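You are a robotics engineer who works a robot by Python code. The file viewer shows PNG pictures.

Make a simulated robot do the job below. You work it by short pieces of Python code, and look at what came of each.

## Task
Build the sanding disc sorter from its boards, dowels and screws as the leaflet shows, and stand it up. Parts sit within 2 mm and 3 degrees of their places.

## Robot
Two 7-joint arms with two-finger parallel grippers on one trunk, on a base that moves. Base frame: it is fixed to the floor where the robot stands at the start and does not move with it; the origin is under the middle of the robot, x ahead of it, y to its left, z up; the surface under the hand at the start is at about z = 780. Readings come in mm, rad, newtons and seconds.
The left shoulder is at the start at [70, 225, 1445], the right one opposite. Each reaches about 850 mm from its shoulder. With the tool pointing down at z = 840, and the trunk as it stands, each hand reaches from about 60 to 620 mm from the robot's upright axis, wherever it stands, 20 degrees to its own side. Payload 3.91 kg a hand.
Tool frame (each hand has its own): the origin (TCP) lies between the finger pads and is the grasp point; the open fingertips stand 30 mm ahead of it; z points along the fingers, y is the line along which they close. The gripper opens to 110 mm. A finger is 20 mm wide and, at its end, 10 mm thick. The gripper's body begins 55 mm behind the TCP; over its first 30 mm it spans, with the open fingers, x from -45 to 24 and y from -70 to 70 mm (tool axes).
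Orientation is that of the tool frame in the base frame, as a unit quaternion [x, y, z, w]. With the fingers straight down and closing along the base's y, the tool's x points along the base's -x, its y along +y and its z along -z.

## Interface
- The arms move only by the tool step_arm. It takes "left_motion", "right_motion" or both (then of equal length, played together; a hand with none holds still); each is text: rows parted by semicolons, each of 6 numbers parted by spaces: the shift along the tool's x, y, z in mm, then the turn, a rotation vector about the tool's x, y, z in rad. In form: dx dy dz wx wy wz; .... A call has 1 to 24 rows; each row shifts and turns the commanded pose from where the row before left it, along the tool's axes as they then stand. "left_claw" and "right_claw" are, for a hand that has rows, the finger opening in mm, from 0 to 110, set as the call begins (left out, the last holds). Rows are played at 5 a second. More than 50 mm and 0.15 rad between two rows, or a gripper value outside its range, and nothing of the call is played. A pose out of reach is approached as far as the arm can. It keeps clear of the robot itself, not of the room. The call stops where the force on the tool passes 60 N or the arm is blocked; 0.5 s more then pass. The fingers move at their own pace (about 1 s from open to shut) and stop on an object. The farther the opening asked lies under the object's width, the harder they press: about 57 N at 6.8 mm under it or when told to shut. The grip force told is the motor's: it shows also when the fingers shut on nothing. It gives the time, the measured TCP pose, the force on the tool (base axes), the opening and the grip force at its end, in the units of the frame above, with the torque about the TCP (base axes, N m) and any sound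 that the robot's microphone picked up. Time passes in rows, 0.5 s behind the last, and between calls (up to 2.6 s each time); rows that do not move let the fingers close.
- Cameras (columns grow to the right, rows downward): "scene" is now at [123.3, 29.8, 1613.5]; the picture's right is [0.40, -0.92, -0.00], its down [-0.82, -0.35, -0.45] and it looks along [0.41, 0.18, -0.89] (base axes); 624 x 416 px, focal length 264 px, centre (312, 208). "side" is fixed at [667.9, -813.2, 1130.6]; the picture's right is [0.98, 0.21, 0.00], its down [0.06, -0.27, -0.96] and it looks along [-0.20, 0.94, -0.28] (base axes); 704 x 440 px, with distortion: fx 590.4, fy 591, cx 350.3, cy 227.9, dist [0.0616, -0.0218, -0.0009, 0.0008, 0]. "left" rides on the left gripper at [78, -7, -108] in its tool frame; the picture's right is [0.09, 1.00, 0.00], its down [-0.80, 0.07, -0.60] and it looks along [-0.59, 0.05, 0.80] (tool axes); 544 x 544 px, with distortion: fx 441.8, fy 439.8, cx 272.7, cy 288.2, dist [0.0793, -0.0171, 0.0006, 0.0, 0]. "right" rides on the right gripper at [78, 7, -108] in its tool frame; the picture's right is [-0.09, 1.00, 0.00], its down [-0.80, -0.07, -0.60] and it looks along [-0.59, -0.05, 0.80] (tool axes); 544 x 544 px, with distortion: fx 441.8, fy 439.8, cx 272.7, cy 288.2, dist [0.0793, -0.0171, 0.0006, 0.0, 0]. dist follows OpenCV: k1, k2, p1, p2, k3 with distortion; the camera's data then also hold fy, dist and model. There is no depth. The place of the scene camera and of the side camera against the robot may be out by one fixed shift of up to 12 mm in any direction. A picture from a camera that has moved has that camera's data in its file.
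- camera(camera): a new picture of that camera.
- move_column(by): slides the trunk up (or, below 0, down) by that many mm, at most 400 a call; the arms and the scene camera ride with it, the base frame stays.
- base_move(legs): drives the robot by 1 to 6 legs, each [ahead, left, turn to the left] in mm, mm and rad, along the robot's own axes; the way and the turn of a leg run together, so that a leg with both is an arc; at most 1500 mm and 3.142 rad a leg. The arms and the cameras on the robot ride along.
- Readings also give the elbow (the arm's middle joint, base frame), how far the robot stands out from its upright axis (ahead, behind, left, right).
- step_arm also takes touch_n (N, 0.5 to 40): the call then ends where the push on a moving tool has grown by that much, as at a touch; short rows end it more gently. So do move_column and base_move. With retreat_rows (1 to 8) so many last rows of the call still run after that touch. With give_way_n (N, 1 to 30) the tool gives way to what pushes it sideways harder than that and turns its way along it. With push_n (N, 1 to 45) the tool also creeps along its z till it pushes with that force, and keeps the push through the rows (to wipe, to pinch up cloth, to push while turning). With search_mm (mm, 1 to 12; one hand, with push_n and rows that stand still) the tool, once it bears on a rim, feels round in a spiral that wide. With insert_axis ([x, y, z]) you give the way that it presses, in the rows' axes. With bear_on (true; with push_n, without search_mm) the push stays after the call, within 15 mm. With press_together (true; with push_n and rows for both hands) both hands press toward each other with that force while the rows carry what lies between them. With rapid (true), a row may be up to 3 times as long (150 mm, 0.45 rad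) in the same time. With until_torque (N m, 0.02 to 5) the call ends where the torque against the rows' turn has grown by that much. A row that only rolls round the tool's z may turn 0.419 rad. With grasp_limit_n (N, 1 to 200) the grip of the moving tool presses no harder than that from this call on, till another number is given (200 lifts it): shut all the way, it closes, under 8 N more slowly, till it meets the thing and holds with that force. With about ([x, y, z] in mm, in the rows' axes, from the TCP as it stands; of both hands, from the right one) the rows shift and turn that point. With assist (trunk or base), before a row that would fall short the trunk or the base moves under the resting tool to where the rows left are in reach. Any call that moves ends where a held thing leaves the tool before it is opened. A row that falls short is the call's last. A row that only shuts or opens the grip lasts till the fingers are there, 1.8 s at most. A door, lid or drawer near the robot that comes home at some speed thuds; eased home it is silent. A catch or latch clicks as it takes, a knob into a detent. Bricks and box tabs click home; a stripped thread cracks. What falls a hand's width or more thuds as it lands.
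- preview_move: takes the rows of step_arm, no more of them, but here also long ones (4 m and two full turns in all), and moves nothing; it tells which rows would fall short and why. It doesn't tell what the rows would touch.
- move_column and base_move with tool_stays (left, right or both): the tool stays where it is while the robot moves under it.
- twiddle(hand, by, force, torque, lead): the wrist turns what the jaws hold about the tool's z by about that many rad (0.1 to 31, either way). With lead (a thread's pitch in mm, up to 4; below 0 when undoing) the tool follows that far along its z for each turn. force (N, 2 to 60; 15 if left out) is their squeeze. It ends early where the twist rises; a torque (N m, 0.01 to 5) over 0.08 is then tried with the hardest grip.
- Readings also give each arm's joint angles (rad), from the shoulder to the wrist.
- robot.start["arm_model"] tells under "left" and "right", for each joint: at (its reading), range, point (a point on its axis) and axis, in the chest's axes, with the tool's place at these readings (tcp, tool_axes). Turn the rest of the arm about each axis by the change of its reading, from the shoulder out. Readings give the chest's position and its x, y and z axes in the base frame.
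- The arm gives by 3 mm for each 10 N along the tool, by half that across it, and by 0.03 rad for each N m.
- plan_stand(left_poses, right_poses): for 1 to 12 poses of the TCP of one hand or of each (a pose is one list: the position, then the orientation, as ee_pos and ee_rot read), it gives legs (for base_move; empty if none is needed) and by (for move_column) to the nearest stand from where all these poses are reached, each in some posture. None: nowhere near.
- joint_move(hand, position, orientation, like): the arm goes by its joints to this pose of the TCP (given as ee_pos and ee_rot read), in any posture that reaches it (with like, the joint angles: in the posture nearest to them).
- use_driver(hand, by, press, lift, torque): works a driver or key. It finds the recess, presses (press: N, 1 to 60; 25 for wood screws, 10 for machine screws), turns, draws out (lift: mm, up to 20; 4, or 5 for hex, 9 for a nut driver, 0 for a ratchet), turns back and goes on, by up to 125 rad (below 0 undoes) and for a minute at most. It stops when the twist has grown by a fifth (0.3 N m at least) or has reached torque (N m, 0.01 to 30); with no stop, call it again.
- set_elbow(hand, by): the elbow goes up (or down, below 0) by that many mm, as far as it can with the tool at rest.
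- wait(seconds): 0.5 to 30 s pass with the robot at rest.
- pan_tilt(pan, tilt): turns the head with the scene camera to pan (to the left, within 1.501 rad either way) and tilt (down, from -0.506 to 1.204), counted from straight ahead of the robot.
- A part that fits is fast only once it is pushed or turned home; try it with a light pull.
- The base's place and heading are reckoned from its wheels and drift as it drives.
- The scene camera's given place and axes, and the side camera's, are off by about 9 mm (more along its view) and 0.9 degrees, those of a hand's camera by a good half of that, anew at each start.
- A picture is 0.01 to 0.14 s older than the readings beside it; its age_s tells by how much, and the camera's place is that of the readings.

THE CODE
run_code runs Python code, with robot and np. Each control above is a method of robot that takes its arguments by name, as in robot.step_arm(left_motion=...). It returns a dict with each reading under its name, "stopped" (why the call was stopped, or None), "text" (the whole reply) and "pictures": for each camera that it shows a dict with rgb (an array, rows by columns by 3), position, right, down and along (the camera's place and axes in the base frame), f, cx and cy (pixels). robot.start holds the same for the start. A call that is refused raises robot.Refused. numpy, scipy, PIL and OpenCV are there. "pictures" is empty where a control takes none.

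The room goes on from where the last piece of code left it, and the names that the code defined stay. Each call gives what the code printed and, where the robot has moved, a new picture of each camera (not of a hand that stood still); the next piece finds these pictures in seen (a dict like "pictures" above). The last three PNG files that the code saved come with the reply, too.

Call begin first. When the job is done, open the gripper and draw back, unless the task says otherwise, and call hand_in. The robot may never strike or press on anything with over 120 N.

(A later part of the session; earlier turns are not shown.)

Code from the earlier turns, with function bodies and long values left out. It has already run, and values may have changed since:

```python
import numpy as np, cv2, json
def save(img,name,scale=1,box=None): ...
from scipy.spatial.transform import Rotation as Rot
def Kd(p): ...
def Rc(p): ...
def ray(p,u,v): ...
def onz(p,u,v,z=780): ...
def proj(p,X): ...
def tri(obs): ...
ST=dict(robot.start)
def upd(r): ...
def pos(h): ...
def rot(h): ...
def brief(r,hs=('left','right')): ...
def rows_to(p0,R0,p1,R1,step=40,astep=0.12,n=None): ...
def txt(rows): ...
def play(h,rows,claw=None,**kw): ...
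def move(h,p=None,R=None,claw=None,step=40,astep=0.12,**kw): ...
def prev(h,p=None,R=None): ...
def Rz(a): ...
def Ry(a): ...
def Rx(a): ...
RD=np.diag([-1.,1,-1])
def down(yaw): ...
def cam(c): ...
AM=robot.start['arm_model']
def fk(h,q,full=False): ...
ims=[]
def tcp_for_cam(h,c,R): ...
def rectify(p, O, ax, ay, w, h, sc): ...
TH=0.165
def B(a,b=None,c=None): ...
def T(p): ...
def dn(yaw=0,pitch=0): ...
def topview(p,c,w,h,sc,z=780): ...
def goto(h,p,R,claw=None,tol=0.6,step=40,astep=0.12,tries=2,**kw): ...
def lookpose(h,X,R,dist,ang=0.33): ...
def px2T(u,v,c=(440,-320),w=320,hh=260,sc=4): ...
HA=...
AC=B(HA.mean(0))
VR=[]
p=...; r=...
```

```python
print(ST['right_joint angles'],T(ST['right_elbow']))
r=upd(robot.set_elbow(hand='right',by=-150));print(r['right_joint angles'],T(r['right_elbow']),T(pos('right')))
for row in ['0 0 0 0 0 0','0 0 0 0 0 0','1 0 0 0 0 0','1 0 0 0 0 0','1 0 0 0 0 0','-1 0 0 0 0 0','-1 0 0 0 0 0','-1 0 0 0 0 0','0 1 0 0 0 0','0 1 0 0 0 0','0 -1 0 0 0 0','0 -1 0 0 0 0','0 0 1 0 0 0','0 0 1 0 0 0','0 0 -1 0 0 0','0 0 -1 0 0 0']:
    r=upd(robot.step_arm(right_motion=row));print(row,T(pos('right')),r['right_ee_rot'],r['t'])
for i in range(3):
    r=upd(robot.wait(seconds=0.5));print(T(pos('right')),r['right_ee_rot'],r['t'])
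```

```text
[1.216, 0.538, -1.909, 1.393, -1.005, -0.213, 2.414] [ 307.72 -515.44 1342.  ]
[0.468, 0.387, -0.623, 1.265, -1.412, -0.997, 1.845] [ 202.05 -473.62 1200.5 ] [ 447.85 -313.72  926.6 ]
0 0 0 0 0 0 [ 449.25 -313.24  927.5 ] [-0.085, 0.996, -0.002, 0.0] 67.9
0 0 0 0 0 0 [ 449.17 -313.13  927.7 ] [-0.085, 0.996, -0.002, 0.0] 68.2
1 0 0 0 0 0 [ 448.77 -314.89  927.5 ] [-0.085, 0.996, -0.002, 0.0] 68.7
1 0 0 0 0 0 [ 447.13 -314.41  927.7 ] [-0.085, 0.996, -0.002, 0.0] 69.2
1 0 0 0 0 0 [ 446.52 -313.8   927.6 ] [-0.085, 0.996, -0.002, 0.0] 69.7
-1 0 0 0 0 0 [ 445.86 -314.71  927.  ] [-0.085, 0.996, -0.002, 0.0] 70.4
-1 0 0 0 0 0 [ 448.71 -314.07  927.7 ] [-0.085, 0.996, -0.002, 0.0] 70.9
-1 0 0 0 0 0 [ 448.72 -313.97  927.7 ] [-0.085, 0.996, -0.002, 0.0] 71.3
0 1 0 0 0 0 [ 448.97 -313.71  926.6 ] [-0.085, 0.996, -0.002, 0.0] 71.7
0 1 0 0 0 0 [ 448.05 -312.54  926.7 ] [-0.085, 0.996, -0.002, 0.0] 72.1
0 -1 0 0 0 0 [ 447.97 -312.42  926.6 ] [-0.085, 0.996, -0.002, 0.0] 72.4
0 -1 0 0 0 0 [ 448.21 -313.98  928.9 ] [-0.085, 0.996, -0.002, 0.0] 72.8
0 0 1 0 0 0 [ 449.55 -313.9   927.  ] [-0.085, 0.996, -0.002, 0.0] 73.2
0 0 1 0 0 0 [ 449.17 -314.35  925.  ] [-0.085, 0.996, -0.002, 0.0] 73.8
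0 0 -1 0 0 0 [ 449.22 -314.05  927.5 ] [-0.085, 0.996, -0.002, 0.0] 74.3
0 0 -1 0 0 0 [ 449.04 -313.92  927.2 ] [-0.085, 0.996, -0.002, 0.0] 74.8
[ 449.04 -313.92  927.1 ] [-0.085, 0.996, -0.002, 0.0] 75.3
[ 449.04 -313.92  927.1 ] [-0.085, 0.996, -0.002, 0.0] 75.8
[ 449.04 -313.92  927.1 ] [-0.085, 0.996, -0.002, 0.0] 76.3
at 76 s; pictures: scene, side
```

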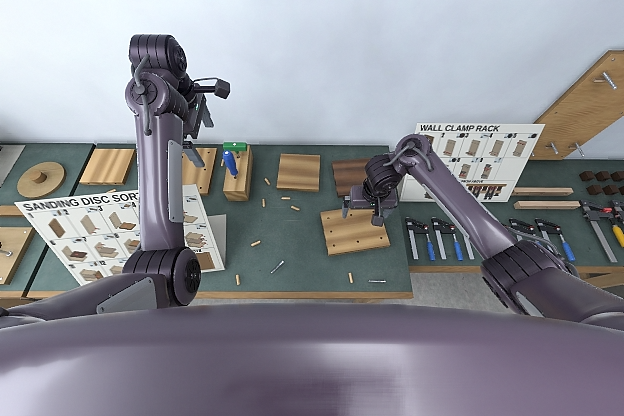

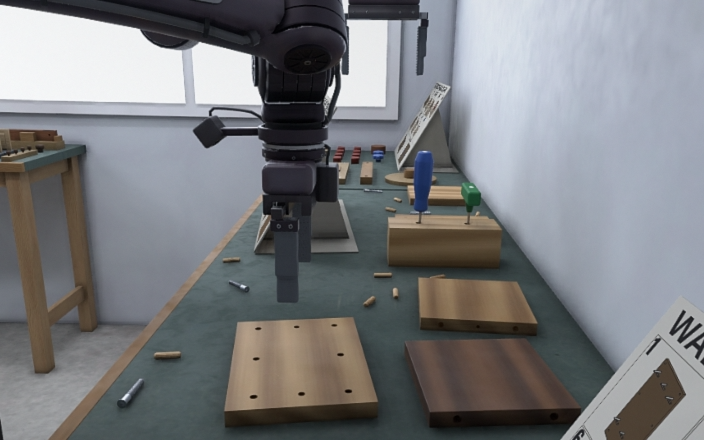

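```python
from scipy.optimize import least_squares
EST={}
def mpos(h): return np.array(ST[h+'_ee_pos'],float)
def mrot(h): return Rot.from_quat(ST[h+'_ee_rot']).as_matrix()
def reset(h): EST[h]=dict(p=mpos(h),R=mrot(h),n=1)
def pos(h): return EST[h]['p'].copy()
def rot(h): return EST[h]['R'].copy()
reset('left');reset('right')
def advance(h,rows,r,hard=False,about=None):
    e=EST[h];p=e['p'].copy();R=e['R'].copy()
    for w in rows:
        p=p+R@w[:3];R=R@Rot.from_rotvec(w[3:]).as_matrix()
    da=Rot.from_matrix(R.T@mrot(h)).as_rotvec()
    if hard or r['stopped'] or 'out of reach' in r['text'] or np.linalg.norm(p-mpos(h))>4 or np.linalg.norm(da)>0.03: reset(h);return
    n=min(e['n']+1,4)
    EST[h]=dict(p=p+(mpos(h)-p)/n,R=R@Rot.from_rotvec(da/min(n,2)).as_matrix(),n=n)
STD=('t:','left_','right_','trunk travel','robot x','stands out','chest ','head pan','left joints allow','right joints allow')
def extra(r):
    return [l for l in r['text'].split('\n') if l and not l.startswith(STD)]
def play(h,rows,claw=None,quiet=False,**kw):
    r=None;rows=[np.array(w,float) for w in rows]
    for i in range(0,len(rows),24):
        a={h+'_motion':txt(rows[i:i+24])}
        if claw is not None: a[h+'_claw']=claw
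        r=upd(robot.step_arm(**a,**kw))
        advance(h,rows[i:i+24],r,hard=any(k in kw for k in('push_n','give_way_n','about')))
        if extra(r) and not quiet: print('  >>',h,extra(r))
        if r['stopped'] or 'out of reach' in r['text']: break
    return r
def goto(h,p=None,R=None,claw=None,step=40,astep=0.12,fine=0,**kw):
    if p is None:p=pos(h)
    if R is None:R=rot(h)
    r=move(h,p,R,claw,step,astep,**kw)
    for i in range(fine):
        if r['stopped'] or 'out of reach' in r['text']: break
        r=move(h,p,R,None)
    return r
def okmove(r): return not(r['stopped'] or 'out of reach' in r['text'])
def shot(h):
    p=dict(cam(h)); p['tcp']=mpos(h);p['Rt']=mrot(h);p['est']=pos(h);p['hand']=h;return p
def ik(h,p,R,q0,w=0.02):
    rg=np.array(AM[h]['range']);q0=np.array(q0,float)
    def f(q):
        pp,RR=fk(h,q);return np.r_[(pp-p)/100,Rot.from_matrix(RR.T@R).as_rotvec()*2,w*(q-q0)]
    s_=least_squares(f,np.clip(q0,rg[:,0]+1e-3,rg[:,1]-1e-3),bounds=(rg[:,0],rg[:,1]),xtol=1e-5,ftol=1e-6)
    return s_.x,float(np.linalg.norm(s_.fun[:3])*100),float(np.linalg.norm(s_.fun[3:6])/2)
def status(h):
    print(h,'T',T(pos(h)),'q',ST[h+'_joint angles'],'elb',T(ST[h+'_elbow']).round(),'F',T(ST[h+'_contact_force']).round(1),'M',T(ST[h+'_moment']).round(2),'gap',ST[h+'_finger_gap'],ST[h+'_finger_force'])
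def jmove(h,p,R,like=None):
    a=dict(hand=h,position=[float(x) for x in p],orientation=[float(x) for x in Rot.from_matrix(R).as_quat()])
    if like is not None:a['like']=[float(x) for x in like]
    r=upd(robot.joint_move(**a));reset(h)
    if extra(r): print('  >>',extra(r))
    return r
QR0=[0.056,-0.007,-0.086,1.532,-0.332,-1.588,0.417]
r=jmove('right',B(440,-320,950),dn(0,0),QR0);status('right')
VR=[v[0] for v in VR]
def calviews(h,lst,X,out):
    for yaw,pit,rol,dist in lst:
        R=Rz(TH+yaw)@Rx(rol)@Ry(-pit)@RD
        t=lookpose(h,X,R,dist)
        pv=prev(h,t,R)
        if 'every' not in pv: print('skip',yaw,pit,rol,pv[:120]);continue
        r=goto(h,t,R); out.append(shot(h)); print(yaw,pit,rol,T(pos(h)),mpos(h)-t,T(ST[h+'_elbow']).round())
calviews('right',[(-0.6,0,0,280),(-1.2,0,0,290),(-1.6,0,0,300),(-1.6,0.3,0,290),(-1.5,-0.3,0,300),(-0.8,0.3,0,270),(0,0.3,0,270),(0.7,0,0,280),(1.2,0,0,290),(1.6,0,0,300),(1.6,0.3,0,290),(1.5,-0.3,0,300),(0.7,0,0,270)],AC,VR)
status('right')
```

```text
right T [ 440.85 -319.85  951.  ] q [0.026, -0.021, -0.037, 1.587, -0.475, -1.614, 0.513] elb [  85. -366. 1146.] F [-0.  -0.1  0.2] M [ 0.01 -0.03  0.  ] gap 109.9 0.0
-0.6 0 0 [ 436.15 -306.59  955.6 ] [-1.17 -0.02  1.41] [  79. -369. 1148.]
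-1.2 0 0 [ 439.28 -295.59  964.27] [ 1.11  0.64 -0.25] [  82. -368. 1143.]
-1.6 0 0 [ 444.56 -288.7   973.71] [-0.73 -0.19 -0.41] [  93. -378. 1146.]
-1.6 0.3 0 [ 446.29 -243.38  952.03] [ 0.79  0.62 -0.7 ] [ 157. -397. 1163.]
-1.5 -0.3 0 [ 446.14 -342.59  971.35] [-1.41 -2.19 -1.14] [ 112. -326. 1153.]
-0.8 0.3 0 [ 409.54 -275.34  935.98] [ 0.26 -0.49 -0.24] [  94. -436. 1156.]
0 0.3 0 [ 398.5  -314.97  935.78] [-0.29  0.45 -1.04] [  -7. -410. 1152.]
0.7 0 0 [ 445.75 -321.91  954.99] [-0.63 -1.17  0.41] [  90. -368. 1144.]
1.2 0 0 [ 451.88 -325.09  964.61] [-0.45  1.67  1.05] [  99. -359. 1146.]
1.6 0 0 [ 458.75 -326.87  973.63] [-0.14  0.9  -0.71] [ 110. -352. 1148.]
1.6 0.3 0 [ 460.18 -372.13  951.73] [ 0.33  0.66 -1.9 ] [ 144. -325. 1161.]
1.5 -0.3 0 [ 460.17 -274.94  971.85] [-1.57  0.29  0.86] [ 198. -401. 1179.]
0.7 0 0 [ 448.32 -319.45  945.4 ] [-0.54  0.37 -0.13] [ 127. -358. 1151.]
right T [ 448.32 -319.45  945.4 ] q [0.173, -0.04, -0.337, 1.405, 1.23, -1.588, -1.59] elb [ 127. -358. 1151.] F [ 0.2 -1.1 -0.3] M [-0.03  0.02 -0.01] gap 109.9 0.1
at 102 s; pictures: scene, right, side
```

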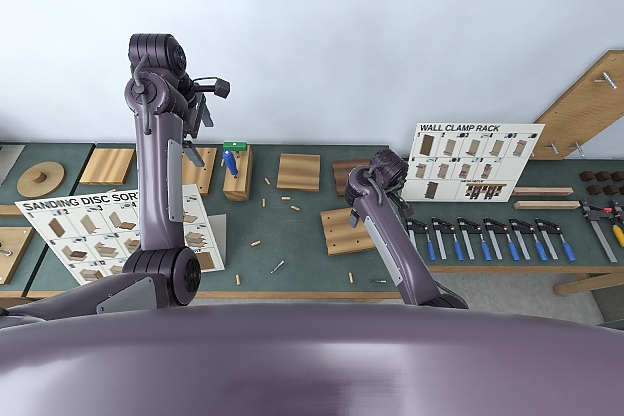

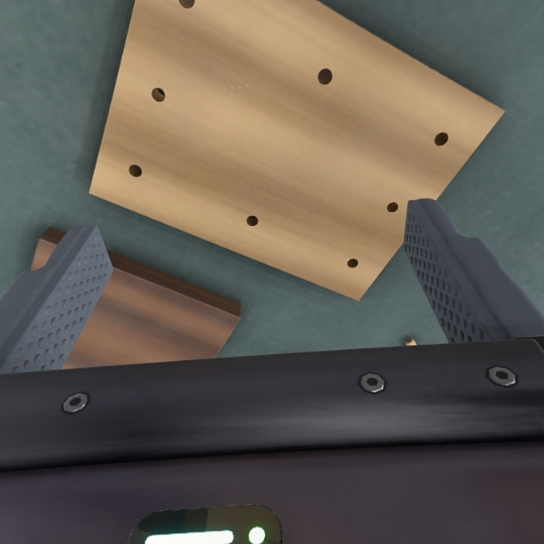

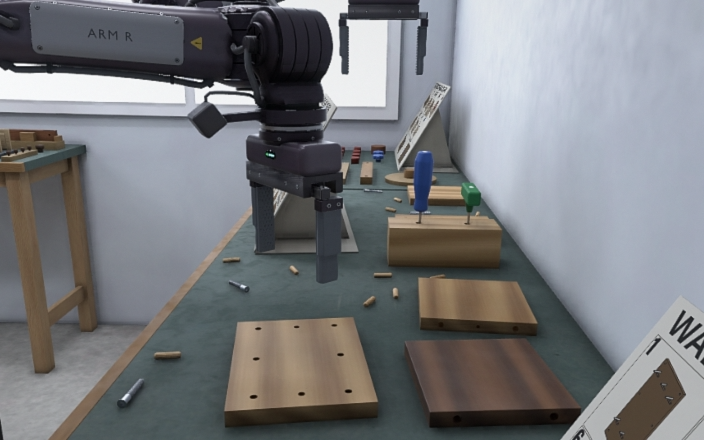

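```python
r=goto('right',B(440,-330,960),dn(0,0.1))
r=jmove('right',B(400,-590,1040),dn(-0.3,0.4),[0,0.3,0,1.7,-0.2,-1.4,0.3]);status('right')
r=goto('left',B(480,-20,1080),dn(0.9,0.1));status('left')
r=goto('left',B(440,-200,990),dn(0.5,0));status('left')
VL=[]
calviews('left',[(0.6,0,0,280),(1.2,0,0,290),(1.0,-0.3,0,300),(0.5,0.3,0,280),(0,0.3,0,270),(0,0,0,280),(0,0,-0.3,280),(-0.7,0,0,280),(-0.7,0.35,0,290),(-1.3,0,0,280),(-1.6,0.3,0,290),(-2.0,0,0,280),(-2.4,0,0,280),(-1.5,0,0.3,300),(-1.5,0,-0.3,300),(-0.7,0,0,260)],AC,VL)
status('left')
```

```text
Traceback (most recent call last):
  File "code19", line 3, in <module>
    r=jmove('right',B(400,-590,1040),dn(-0.3,0.4),[0,0.3,0,1.7,-0.2,-1.4,0.3]);status('right')
  File "code18", line 53, in jmove
    r=upd(robot.joint_move(**a));reset(h)
          ~~~~~~~~~~~~~~~~^^^^^
Refused: it found no way there; nothing moved
at 103 s; pictures: scene, right, side
```

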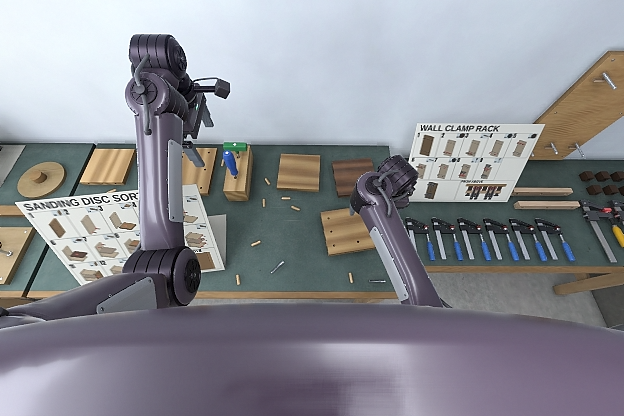

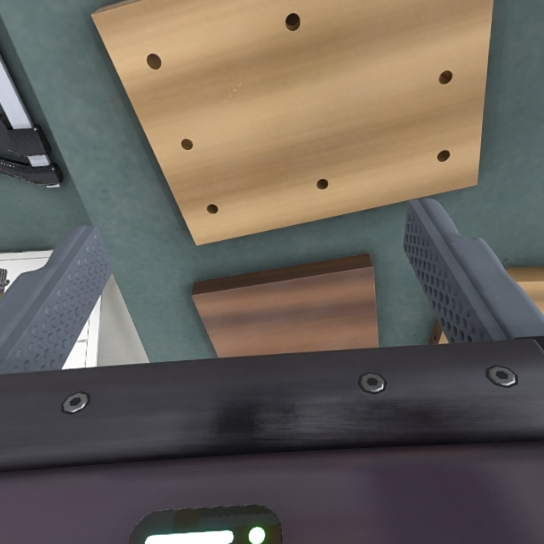

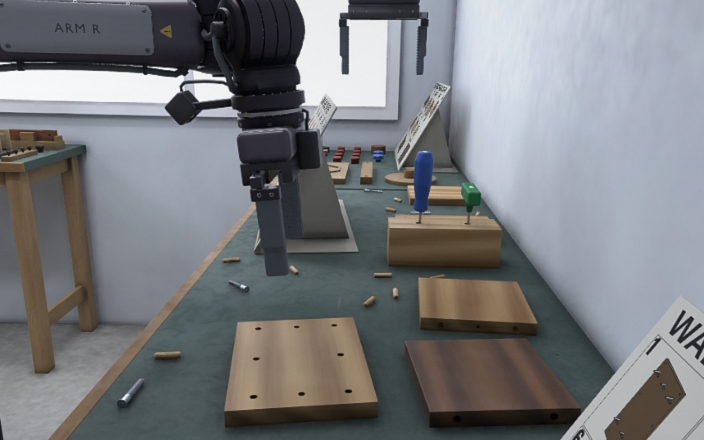

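```python
status('right')
print(prev('right',B(400,-600,1020),dn(-0.3,0.5)))
r=goto('right',B(400,-600,1020),dn(-0.3,0.5));status('right')
if okmove(r):
    r=goto('left',B(480,-20,1080),dn(0.9,0.1));status('left')
    r=goto('left',B(440,-200,990),dn(0.5,0));status('left')
    VL=[]
    calviews('left',[(0.6,0,0,280),(1.2,0,0,290),(1.0,-0.3,0,300),(0.5,0.3,0,280),(0,0.3,0,270),(0,0,0,280),(0,0,-0.3,280),(-0.7,0,0,280),(-0.7,0.35,0,290),(-1.3,0,0,280),(-1.6,0.3,0,290),(-2.0,0,0,280),(-2.4,0,0,280),(-1.5,0,0.3,300),(-1.5,0,-0.3,300),(-0.7,0,0,260)],AC,VL)
    status('left')
```

```text
right T [ 440.04 -330.    960.15] q [0.079, -0.04, -0.304, 1.56, 1.218, -1.52, -0.913] elb [ 100. -358. 1153.] F [-0.  -0.7  0.7] M [-0.   -0.02  0.03] gap 109.9 0.1
every row is in reach
right T [ 400.01 -599.91 1019.9 ] q [-0.087, -0.106, 0.831, 1.887, -0.764, -1.216, 0.255] elb [  46. -356. 1144.] F [-0.7  0.2  0.7] M [-0.01  0.    0.  ] gap 109.9 0.0
left T [ 479.92  -19.69 1080.45] q [0.209, -0.044, -0.213, 1.742, -0.26, -1.92, 1.358] elb [ 137.   58. 1154.] F [-0.2 -0.6  0.4] M [ 0.03 -0.   -0.01] gap 110.0 0.0
  >> left ["left hand out of reach, approached as far as the arm can: row 6 (row 6: the arm would meet the robot's body; short by 33.0 mm and 0.07 rad)"]
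left T [ 446.63 -171.29 1004.5 ] q [0.23, -0.131, -0.571, 1.459, 0.003, -1.719, 1.143] elb [ 141.   27. 1161.] F [ 0.5 -0.2  0.7] M [ 0.02 -0.   -0.02] gap 110.0 0.0
skip 0.6 0 0 left hand would fall short: row 1, 2, 3, 4 (row 1: the arm would meet the robot's body; short by 37.0 mm and 0.017 rad; 
skip 1.2 0 0 left hand would fall short: row 1, 2, 3, 4, 5, 6 (row 1: the arm would meet the robot's body; short by 25.0 mm and 0.105
skip 1.0 -0.3 0 left hand would fall short: row 1, 2, 3, 4, 5 (row 1: the arm would meet the robot's body; short by 22.0 mm and 0.105 ra
skip 0.5 0.3 0 left hand would fall short: row 2, 3, 4, 5 (row 2: the arm would meet the robot's body; short by 35.0 mm and 0.052 rad; 
skip 0 0.3 0 left hand would fall short: row 5 (row 5: the arm would meet the robot's body; short by 5.0 mm and 0.017 rad; another po
skip 0 0 0 left hand would fall short: row 1, 2, 3, 4, 5 (row 1: the arm would meet the robot's body; short by 28.0 mm and 0.105 ra
skip 0 0 -0.3 left hand would fall short: row 1, 2, 3, 4, 5, 6 (row 1: the arm would meet the robot's body; short by 17.0 mm and 0.105
skip -0.7 0 0 left hand would fall short: row 1, 2, 3, 4, 5, 6, 7, 8, 9, 10, 11 (row 1: the arm would meet the robot's body; short by 
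-0.7 0.35 0 [ 400.27 -256.91  948.79] [-0.45 -1.25  0.01] [ 148.   80. 1157.]
skip -1.3 0 0 left hand would fall short: row 6 (row 6: the arm would meet the robot's body; short by 11.0 mm and 0.122 rad; the last 
-1.6 0.3 0 [ 460.01 -243.68  952.47] [-0.28  0.63  0.8 ] [ 230.   40. 1202.]
skip -2.0 0 0 left hand would fall short: row 4, 5 (row 4: the arm would meet the robot's body; short by 11.0 mm and 0.105 rad; the la
skip -2.4 0 0 left hand would fall short: row 5, 6, 7, 8 (row 5: the arm would meet the robot's body; short by 6.0 mm and 0.087 rad; t
-1.5 0 0.3 [ 404.76 -291.97  968.37] [0.24 0.7  1.37] [ 215.   21. 1196.]
skip -1.5 0 -0.3 left hand would fall short: row 2, 3, 4, 5 (row 2: the arm would meet the robot's body; short by 10.0 mm and 0.052 rad; 
skip -0.7 0 0 left hand would fall short: row 4, 5, 6, 7, 8 (row 4: the arm would meet the robot's body; short by 8.0 mm and 0.105 rad
left T [ 404.76 -291.97  968.37] q [0.529, -0.122, -1.105, 1.201, -0.771, -1.37, 0.358] elb [ 215.   21. 1196.] F [0.2 0.3 0.4] M [-0.02  0.02 -0.01] gap 110.0 0.2
at 117 s; pictures: scene, right, left, side
```

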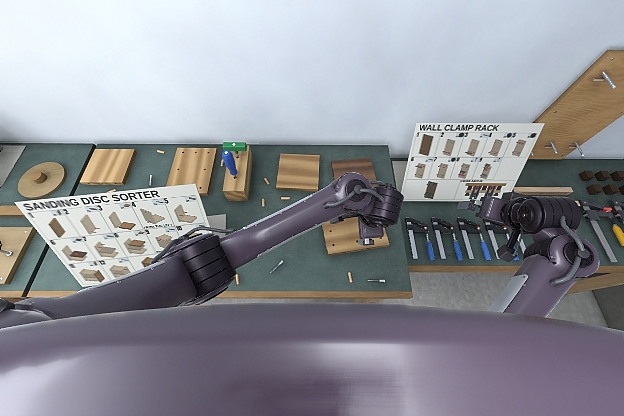

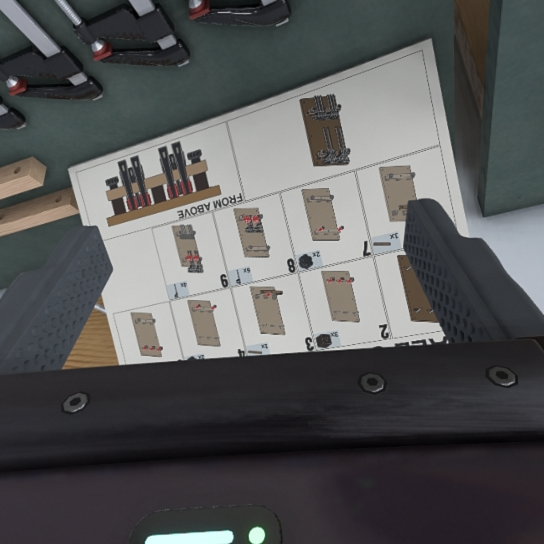

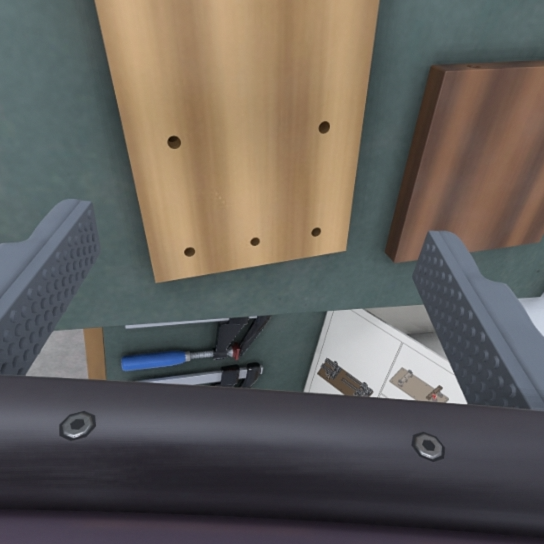

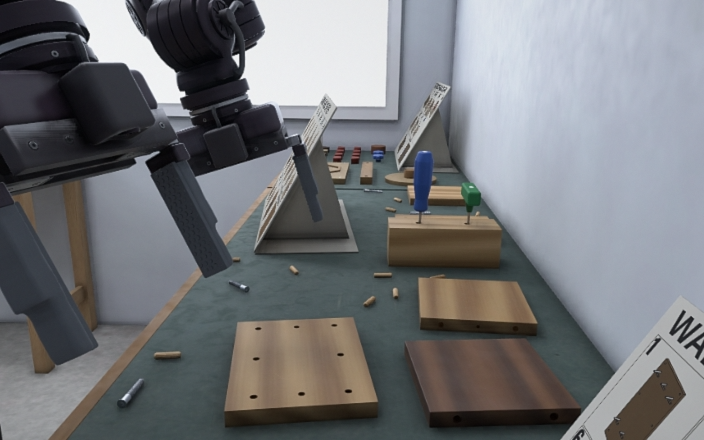

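```python
print('leg foot',T(onz(ims[2],562/1.5,560/1.5,0)),T(onz(ims[2],575/1.5,558/1.5,0)))
print('base front',T(onz(ims[2],463/1.5,575/1.5,150)),T(onz(ims[2],463/1.5,575/1.5,250)))
r=goto('left',B(450,-100,980),dn(-0.7,0.2));status('left')
r=goto('right',B(420,-480,1020),dn(0,0.5));status('right')
r=upd(robot.pan_tilt(pan=0,tilt=0.9));p=cam('scene');save(p,'a.png',3,(200,250,500,416))
```

```text
leg foot [ 264.51 -378.12    0.  ] [ 262.84 -425.1     0.  ]
base front [265.35 -28.03 150.  ] [257.18 -27.72 250.  ]
left T [449.76 -99.73 979.95] q [0.115, -0.031, -0.234, 1.566, -0.927, -1.461, 0.463] elb [ 111.   63. 1152.] F [-0.6  1.5 -0.2] M [0.   0.02 0.01] gap 110.0 0.0
right T [ 419.72 -480.08 1019.75] q [-0.204, -0.154, 0.555, 1.991, -0.757, -1.211, 0.201] elb [  15. -340. 1153.] F [-0.6  0.8  0.1] M [-0.02 -0.02 -0.03] gap 109.9 0.0
at 122 s; pictures: scene, right, left, side, a.png
```

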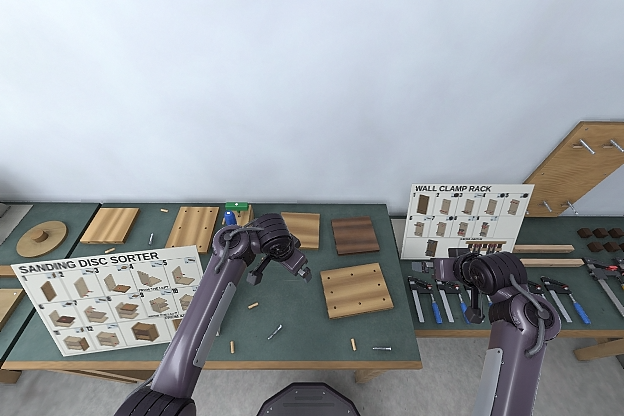

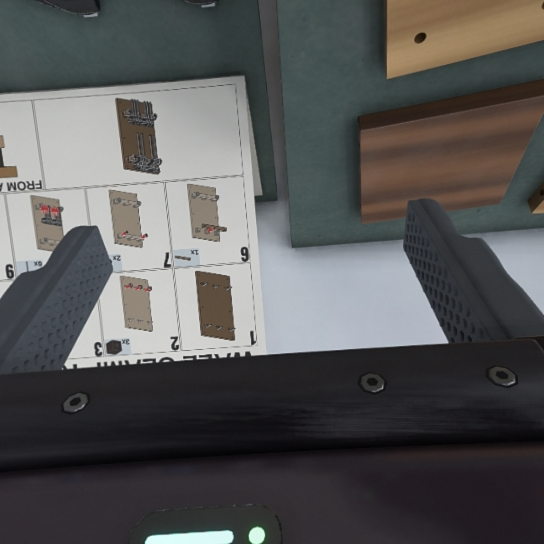

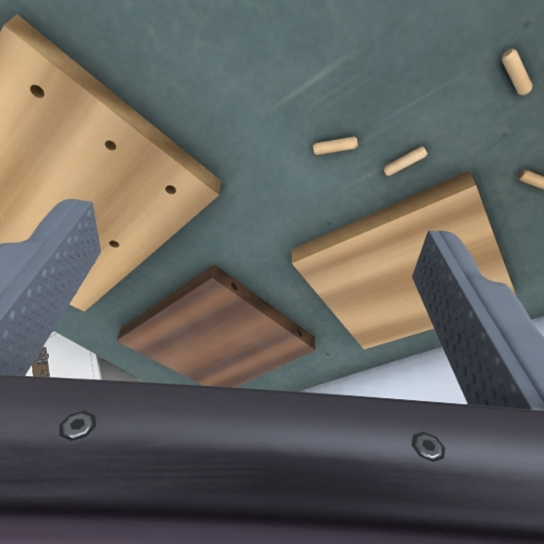

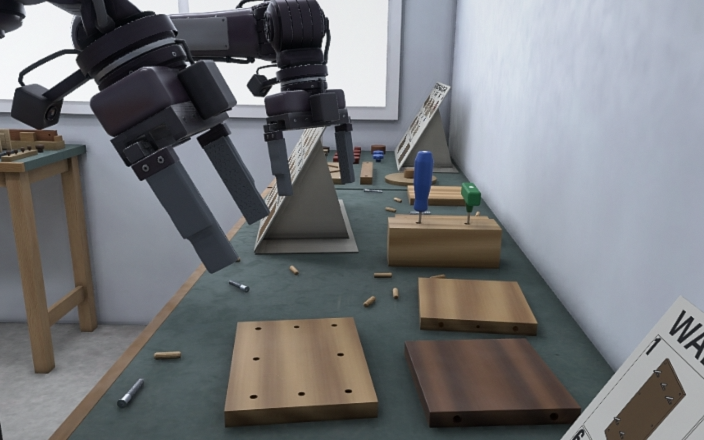

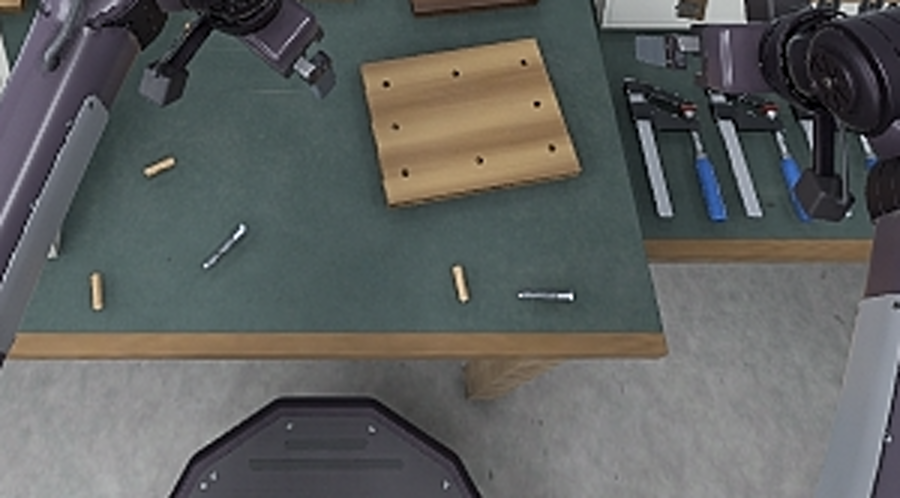

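```python
def findhole(p,X,rad=4,win=14,sc=8,ax=None,ay=None,dbg=None):
    """dark round hole near X on the plane (ax,ay); returns the 3D point on that plane and its radius"""
    ax=B(0,-1,0) if ax is None else ax; ay=B(-1,0,0) if ay is None else ay
    im=rectify(p,X,ax,ay,2*win,2*win,sc); g=im[...,0].astype(float)
    if (im.sum(2)==0).mean()>0.3: return None
    g=cv2.GaussianBlur(g,(0,0),sc*0.25)
    n=g.shape[0];yy,xx=np.mgrid[:n,:n]
    k=int(sc*(rad+2.5));ky,kx=np.mgrid[-k:k+1,-k:k+1];rr=np.hypot(kx,ky)/sc
    inn=rr<rad-0.7;out=(rr>rad+0.7)&(rr<rad+2.5);ker=out/out.sum()-inn/inn.sum()
    resp=cv2.filter2D(g,-1,ker,borderType=cv2.BORDER_REPLICATE);resp[:k]=0;resp[-k:]=0;resp[:,:k]=0;resp[:,-k:]=0
    cy,cx=np.unravel_index(resp.argmax(),resp.shape);c=np.array([cx,cy],float)
    if resp.max()<12: return None
    from scipy.ndimage import map_coordinates
    for it in range(2):
        an=np.linspace(0,2*np.pi,36,endpoint=False);rs=np.arange(rad-2,rad+2.2,0.05)*sc
        pr=map_coordinates(g,[c[1]+np.outer(np.sin(an),rs),c[0]+np.outer(np.cos(an),rs)],order=1)
        gr=np.clip(np.gradient(pr,axis=1),0,None);w=np.clip(gr-0.5*gr.max(1,keepdims=True),0,None)+1e-9
        re=(w*rs).sum(1)/w.sum(1);pts=c+np.c_[np.cos(an),np.sin(an)]*re[:,None]
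        s_=least_squares(lambda x:np.hypot(*(pts-x[:2]).T)-x[2],np.r_[c,rad*sc],loss='soft_l1',f_scale=1.0);c=s_.x[:2]
    res=np.sqrt(np.mean(s_.fun**2))/sc
    if dbg is not None:
        d=im.copy();cv2.circle(d,(int(round(c[0])),int(round(c[1]))),int(round(s_.x[2])),(255,0,0),1);dbg.append(d)
    if res>0.35 or abs(s_.x[2]/sc-rad)>0.9: return None
    return np.array(X)+ax*((c[0]+.5)/sc-win)+ay*((c[1]+.5)/sc-win),s_.x[2]/sc,res
def getobs(V,H):
    obs=[]
    for i,p in enumerate(V):
        for j,X in enumerate(H):
            uv=proj(p,X)[0]
            if not(8<uv[0]<536 and 10<uv[1]<340):continue
            f=findhole(p,X,3.8,18)
            if f is None: continue
            obs.append((i,j,proj(p,f[0])[0],f[1]))
    return obs
oR=getobs(VR,B(HA));print(len(oR),[np.mean([o[3] for o in oR if o[1]==j]).round(2) for j in range(8)])
def corrected(p,x,dv=None):
    q=dict(p);R=Rc(p);U,_,Vt=np.linalg.svd(R);R=U@Vt
    q['position']=np.array(p['position'])+R@x[:3];R2=R@Rot.from_rotvec(x[3:6]).as_matrix()
    if dv is not None: q['position']=q['position']+dv[:3];R2=Rot.from_rotvec(dv[3:]).as_matrix()@R2
    q['right'],q['down'],q['along']=R2.T;return q
def bundle(V,obs,H0):
    n=len(V);m=len(H0)
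    def f(x):
        H=x[6:6+3*m].reshape(m,3);dv=x[6+3*m:].reshape(n,6)*[1,1,1,1e-3,1e-3,1e-3];xc=x[:6]*[1,1,1,1e-3,1e-3,1e-3]
        out=[]
        for i in range(n):
            oo=[o for o in obs if o[0]==i]
            if oo: out.append(((proj(corrected(V[i],xc,dv[i]),H[[o[1] for o in oo]])-np.array([o[2] for o in oo]))/0.2).ravel())
        out.append((x[6+3*m:].reshape(n,6)/[.7,.7,.7,1,1,1]).ravel());out.append(x[:6]/[5,5,5,10,10,10])
        return np.concatenate(out)
    s_=least_squares(f,np.r_[np.zeros(6),np.ravel(H0),np.zeros(6*n)],loss='soft_l1',f_scale=2)
    C=np.linalg.inv(s_.jac.T@s_.jac)
    print('cam',s_.x[:6],'sd',np.sqrt(np.diag(C))[:6],'px rms',np.sqrt(np.mean(s_.fun[:2*len(obs)]**2))*0.2)
    dv=s_.x[6+3*m:].reshape(n,6);print('view dev rms',np.sqrt((dv**2).mean(0)))
    return s_.x[:6]*[1,1,1,1e-3,1e-3,1e-3],s_.x[6:6+3*m].reshape(m,3),dv
xR,HR,dvR=bundle(VR,oR,B(HA));print(T(HR));print(dvR)
```

```text
129 [np.float64(3.69), np.float64(3.42), np.float64(3.73), np.float64(3.73), np.float64(3.77), np.float64(3.73), np.float64(3.46), np.float64(3.75)]
cam [ 5.44  1.32 -8.89  4.25  8.85  1.72] sd [0.5  1.08 3.   0.88 2.14 2.35] px rms 0.07821302431103166
view dev rms [0.39 0.77 0.7  0.94 0.48 3.02]
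[[ 483.36 -214.62  798.4 ]
 [ 435.87 -222.45  798.52]
 [ 388.41 -230.26  798.52]
 [ 496.13 -291.82  798.38]
 [ 401.15 -307.46  798.46]
 [ 508.81 -368.99  798.48]
 [ 461.33 -376.8   798.48]
 [ 413.89 -384.62  798.52]]
[[-0.35 -0.34 -0.91 -0.4   0.47  0.2 ]
 [-0.51  0.36 -0.01  0.4   0.42 -0.05]
 [ 0.01 -1.09  0.59 -1.62 -1.26  7.09]
 [ 0.85  1.36 -0.2  -0.47 -1.15  0.32]
 [ 0.9  -0.96  1.09 -0.93 -0.68  0.59]
 [-0.03  0.6  -0.7   0.4   0.17 -0.14]
 [-0.2  -0.32 -0.58 -0.44  0.29  0.69]
 [ 0.6  -0.49  0.08 -0.32 -0.29  0.48]
 [ 0.25  0.57 -1.11  1.49  0.21  5.62]
 [-0.02  0.16 -0.8   0.24 -0.07 -0.27]
 [-0.4  -0.16 -0.42 -0.34  0.13 -1.29]
 [-0.25  1.91  0.79  2.88  0.04 -8.02]
 [-0.13 -0.48  0.29  0.03  0.2  -0.6 ]
 [-0.12 -0.53 -0.04 -0.43 -0.05  1.4 ]
 [-0.37 -0.52  1.73  0.22  0.28 -0.3 ]
 [ 0.25  0.41 -0.3   0.56  0.23 -4.33]
 [-0.2  -0.92  0.39 -0.74  0.04  0.88]
 [ 0.1   0.5   0.2   0.24 -0.08 -0.61]
 [-0.15  0.63  0.32  0.76  0.34 -1.29]]
at 122 s; pictures: none, as the robot has not moved
```

```python
def overlay(p,pts,box,sc,lines=None,col=(255,0,0)):
    im=cv2.resize(np.ascontiguousarray(p['rgb'][box[1]:box[3],box[0]:box[2]]),None,fx=sc,fy=sc,interpolation=cv2.INTER_CUBIC)
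    if len(pts):
        uv=(proj(p,pts)-box[:2]+0.5)*sc-0.5
        for u in uv: cv2.circle(im,(int(round(u[0])),int(round(u[1]))),2,col,-1)
    for L in (lines or []):
        L=np.array(L,float);L=np.concatenate([np.linspace(L[i],L[i+1],8) for i in range(len(L)-1)])
        uv=(proj(p,L)-box[:2]+0.5)*sc-0.5
        cv2.polylines(im,[np.round(uv*8).astype(np.int32)],False,col,1,cv2.LINE_AA,3)
    return im
# mean given camera pose in the tool frame
def camtool(V):
    ps=[];Rs=[]
    for p in V:
        if 'tcp' in p: ps.append(p['Rt'].T@(p['position']-p['tcp']));Rs.append(p['Rt'].T@Rc(p))
    print(np.mean(ps,0),np.std(ps,0));return np.mean(ps,0),Rot.from_matrix(Rs).mean().as_matrix()
CT={'right':camtool(VR),'left':camtool(VL)}
def toolcam(h,rgb,x):
    c,R=CT[h];p=dict(VR[0]);p.update(position=c,right=R[:,0],down=R[:,1],along=R[:,2],rgb=rgb);return corrected(p,x)
tips=[[sx*10,sy*55,30] for sx in(-1,1) for sy in(-1,1)]
pt=toolcam('right',VR[10]['rgb'],xR);print(pt['position'],proj(pt,tips))
pl=toolcam('left',VL[1]['rgb'],np.zeros(6));print(proj(pl,tips))
save(np.vstack([np.hstack([overlay(pt,tips,(50,200,140,290),7),overlay(pt,tips,(380,180,470,270),7)]),np.hstack([overlay(pl,tips,(40,180,130,270),7),overlay(pl,tips,(390,210,480,300),7)])]),'a.png')
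```

```text
[  77.88    6.72 -108.5 ] [0.87 0.96 0.96]
[  78.52   -6.86 -108.4 ] [0.54 0.71 0.94]
[  81.6    12.51 -116.43] [[117.81 267.86]
 [400.24 246.49]
 [101.47 222.49]
 [405.36 198.26]]
[[117.21 247.49]
 [415.13 269.6 ]
 [109.69 196.3 ]
 [431.61 222.23]]
at 122 s; pictures: a.png
```

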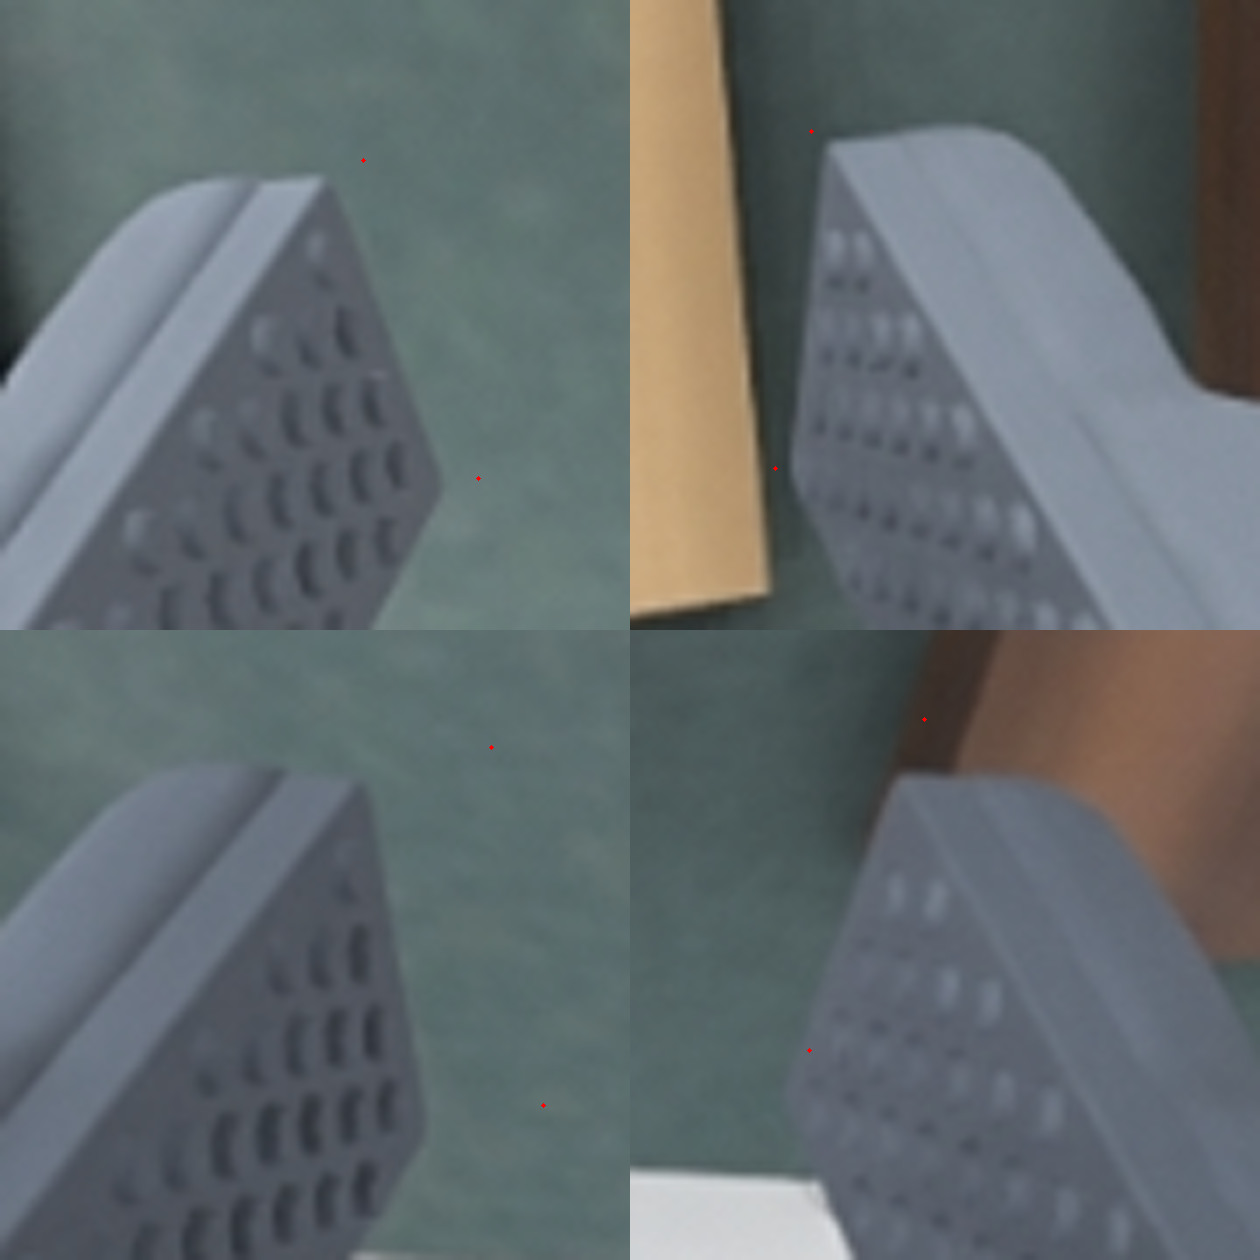

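```python
r=goto('right',B(400,-500,1020),dn(-0.2,0.5))
def drive(legs,**kw):
    r=upd(robot.base_move(legs=legs,**kw));reset('left');reset('right')
    x=r['robot x, y, heading'];print('base',T([x[0],x[1],0])[:2],'hd',round(x[2]-TH,3),extra(r));return r
r=drive([[-25,-130,0]])
r=goto('left',B(450,-250,970),dn(-0.3,0.1));status('left')
VL2=[]
calviews('left',[(0,0,0,280),(0.6,0,0,280),(1.2,0,0,290),(1.6,0,0,290),(1.2,-0.3,0,300),(1.0,0.3,0,280),(0,0.3,0,270),(0,0,-0.3,280),(-0.7,0,0,280),(-0.7,0.35,0,290),(-1.3,0,0,280),(-1.6,0.3,0,290),(-2.0,0,0,280),(-1.5,0,0.3,300),(-1.5,0,-0.3,300),(-0.7,0,0,260),(0,0,0,270)],AC,VL2)
status('left')
```

```text
base [ -37.98 -281.08] hd 0.004 []
left T [ 449.93 -249.94  969.85] q [0.243, -0.054, -0.365, 1.389, -0.634, -1.524, 0.7] elb [ 122.  -80. 1158.] F [ 0.2 -0.1 -0.8] M [-0.01 -0.02  0.01] gap 110.0 0.0
0 0 0 [ 438.28 -301.03  954.23] [-0.56  0.09 -1.99] [ 164. -104. 1181.]
0.6 0 0 [ 436.7  -309.46  954.79] [-0.13  0.17 -0.39] [ 167. -107. 1180.]
1.2 0 0 [ 439.09 -320.33  964.51] [0.75 0.61 0.65] [ 185. -112. 1193.]
skip 1.6 0 0 left hand would fall short: row 4 (row 4: the arm would meet the robot's body; short by 2.0 mm and 0.105 rad; the last p
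1.2 -0.3 0 [ 456.88 -273.9   971.6 ] [-0.08  1.38 -0.14] [ 183. -113. 1197.]
skip 1.0 0.3 0 left hand would fall short: row 6 (row 6: the arm would meet the robot's body; short by 3.0 mm and 0.017 rad; the last p
0 0.3 0 [ 398.32 -300.82  936.18] [-1.09  0.94  0.56] [ 186.   -7. 1194.]
0 0 -0.3 [ 438.46 -255.18  945.79] [ 0.11 -0.54 -0.12] [ 200.    1. 1204.]
-0.7 0 0 [ 446.09 -294.69  954.79] [ 0.62 -0.51 -0.39] [ 256.  -69. 1246.]
-0.7 0.35 0 [ 400.66 -256.48  948.67] [ 0.35 -0.55 -0.49] [ 181.   69. 1217.]
-1.3 0 0 [ 454.65 -293.92  954.89] [0.46 0.2  0.01] [ 273.  -67. 1267.]
-1.6 0.3 0 [ 460.07 -243.62  952.1 ] [-0.18  1.13 -0.4 ] [ 249.   26. 1254.]
-2.0 0 0 [ 463.   -299.55  955.14] [ 0.65 -0.36  1.01] [ 288.  -79. 1287.]
-1.5 0 0.3 [ 404.79 -292.58  967.87] [ 0.74 -1.7  -0.63] [ 249.   -6. 1247.]
-1.5 0 -0.3 [ 508.26 -284.59  963.89] [-0.4   0.72  0.01] [ 290. -141. 1315.]
-0.7 0 0 [ 451.14 -298.68  936.  ] [0.84 0.29 0.13] [ 184. -101. 1189.]
0 0 0 [ 441.69 -300.88  945.7 ] [-0.15  0.85  1.07] [ 153. -103. 1177.]
left T [ 441.69 -300.88  945.7 ] q [0.358, -0.138, -0.45, 1.147, -0.667, -1.513, 1.138] elb [ 153. -103. 1177.] F [0.6 0.  0.3] M [-0.02  0.02  0.02] gap 110.0 0.1
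at 153 s; pictures: scene, right, left, side
```

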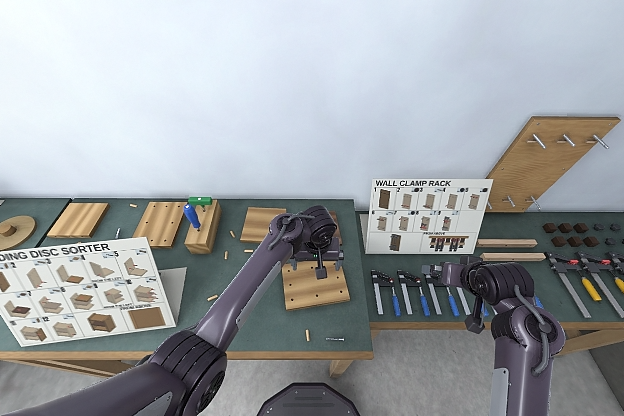

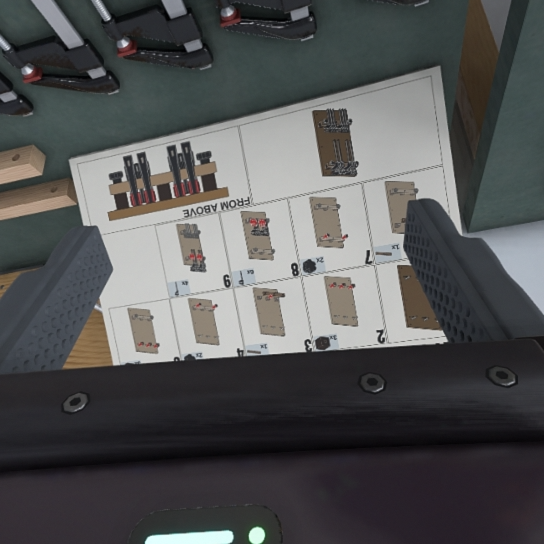

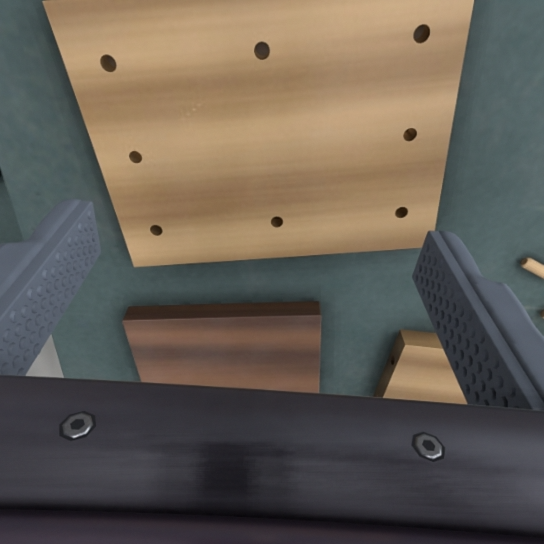

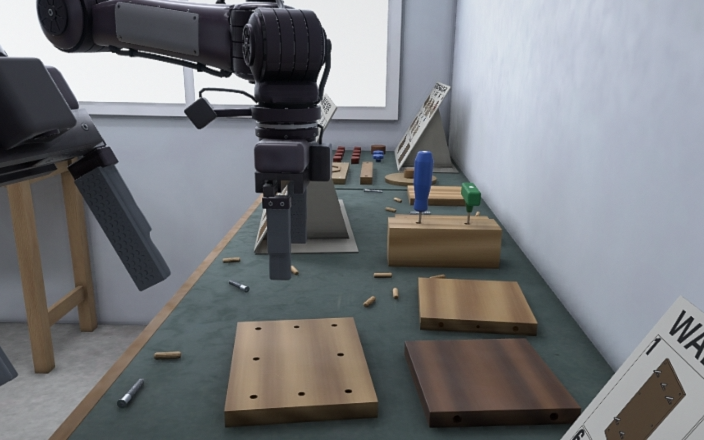

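```python
CT['left']=camtool(VL+VL2)
CT={h:(np.array([78,-7 if h=='left' else 7,-108.]),CT[h][1]) for h in CT}
TIPS=np.array([[10,-55,30],[-10,-55,30],[10,55,30],[-10,55,30.]])
TIPUV={'right':np.array([[95.9,224.7],[112.9,268.9],[408.0,199.9],[402.6,246.7]]),'left':np.array([[91.9,201.3],[100.9,250.6],[428.0,230.3],[412.1,276.4]])}
def toolpose(p,h):
    R=Rc(p);U,_,Vt=np.linalg.svd(R);Rt=(U@Vt)@CT[h][1].T
    a=np.array(p['position'])-Rt@CT[h][0]
    if 'tcp' in p: a=(a+p['tcp']+p['est'])/3
    return a,Rt
def denoise(p,h):
    a,Rt=toolpose(p,h);q=dict(p);q['position']=a+Rt@CT[h][0];return q
def bundle2(h,V,obs,H0):
    n=len(V);m=len(H0);V=[denoise(p,h) for p in V];S=np.array([1,1,1,1e-3,1e-3,1e-3])
    def f(x):
        H=x[6:6+3*m].reshape(m,3);dv=x[6+3*m:].reshape(n,6)*S;xc=x[:6]*S
        out=[]
        for i in range(n):
            oo=[o for o in obs if o[0]==i]
            if oo: out.append(((proj(corrected(V[i],xc,dv[i]),H[[o[1] for o in oo]])-np.array([o[2] for o in oo]))/0.15).ravel())
        out.append((x[6+3*m:].reshape(n,6)/[.5,.5,.5,1,1,2.5]).ravel());out.append(x[:6]/[5,5,5,10,10,10])
        out.append(((proj(toolcam(h,None,xc),TIPS)-TIPUV[h])/0.7).ravel())
        return np.concatenate(out)
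    s_=least_squares(f,np.r_[np.zeros(6),np.ravel(H0),np.zeros(6*n)],loss='soft_l1',f_scale=2)
    C=np.linalg.inv(s_.jac.T@s_.jac)
    print('cam',s_.x[:6],'sd',np.sqrt(np.diag(C))[:6],'px rms',np.sqrt(np.mean(s_.fun[:2*len(obs)]**2))*0.15,'tips',s_.fun[-8:]*0.7)
    dv=s_.x[6+3*m:].reshape(n,6);print('view dev rms',np.sqrt((dv**2).mean(0)))
    return s_.x[:6]*S,s_.x[6:6+3*m].reshape(m,3),dv
xR,HR,dvR=bundle2('right',VR,oR,HR);print(T(HR))
oL=getobs(VL2,HR);print(len(oL))
xL,HL,dvL=bundle2('left',VL2,oL,HR);print(T(HL))
XC={'left':xL,'right':xR}
def shot(h):
    p=dict(cam(h)); p['tcp']=mpos(h);p['Rt']=mrot(h);p['est']=pos(h);p['hand']=h
    a,Rt=toolpose(p,h);q=corrected(denoise(p,h),XC[h]);q['tp']=a;q['tR']=Rt;return q
r=goto('left',B(420,-130,860),dn(0,0),claw=0)
r=goto('left',B(420,-130,822),fine=1)
r=play('left',[[0,0,2,0,0,0]]*12,touch_n=3);status('left')
r=upd(robot.wait(seconds=0.5));status('left')
r=goto('left',B(420,-130,900))
```

```text
[  77.6    -6.79 -108.45] [0.66 0.69 0.83]
cam [ 5.69  0.63 -5.3   4.32  8.    1.72] sd [0.3  0.22 0.38 0.77 1.56 1.62] px rms 0.05979347827644807 tips [ 0.37 -0.75  0.48  1.36 -0.22 -0.79 -0.21  1.73]
view dev rms [0.37 0.75 0.63 1.08 0.7  3.45]
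[[ 483.46 -215.65  798.19]
 [ 436.53 -223.36  798.3 ]
 [ 389.62 -231.07  798.32]
 [ 496.02 -291.94  798.23]
 [ 402.17 -307.35  798.32]
 [ 508.5  -368.19  798.37]
 [ 461.59 -375.88  798.37]
 [ 414.71 -383.59  798.42]]
100
cam [ 4.07 -3.3   5.59 -2.85 -0.08 -8.31] sd [0.31 0.26 0.34 0.98 1.79 2.03] px rms 0.05369654324657697 tips [ 0.25 -1.85  0.19  1.8   0.37 -1.13 -0.9   1.34]
view dev rms [0.47 0.58 0.37 0.99 0.49 5.88]
[[ 483.59 -214.21  798.95]
 [ 436.85 -222.03  799.  ]
 [ 390.12 -229.86  798.95]
 [ 496.3  -290.18  798.94]
 [ 402.83 -305.82  799.  ]
 [ 509.   -366.13  798.91]
 [ 462.24 -373.92  798.96]
 [ 415.55 -381.75  798.97]]
  >> left ["stopped in row 8 (left hand): the force on the tool changed by as much as was asked; the commanded pose now lies on the row's line, as far along as the tool got"]
left T [ 419.34 -131.87  810.3 ] q [0.288, 0.176, -0.461, 0.967, -0.616, -1.077, 0.963] elb [ 134.  -12. 1165.] F [-0.1  0.3  0.8] M [-0.    0.05  0.01] gap 0.0 43.9
left T [ 419.34 -131.87  810.3 ] q [0.288, 0.176, -0.461, 0.965, -0.616, -1.077, 0.963] elb [ 134.  -12. 1165.] F [ 0.7 -0.1  0.3] M [-0.01 -0.01  0.02] gap 0.0 43.4
at 160 s; pictures: scene, left, side
```

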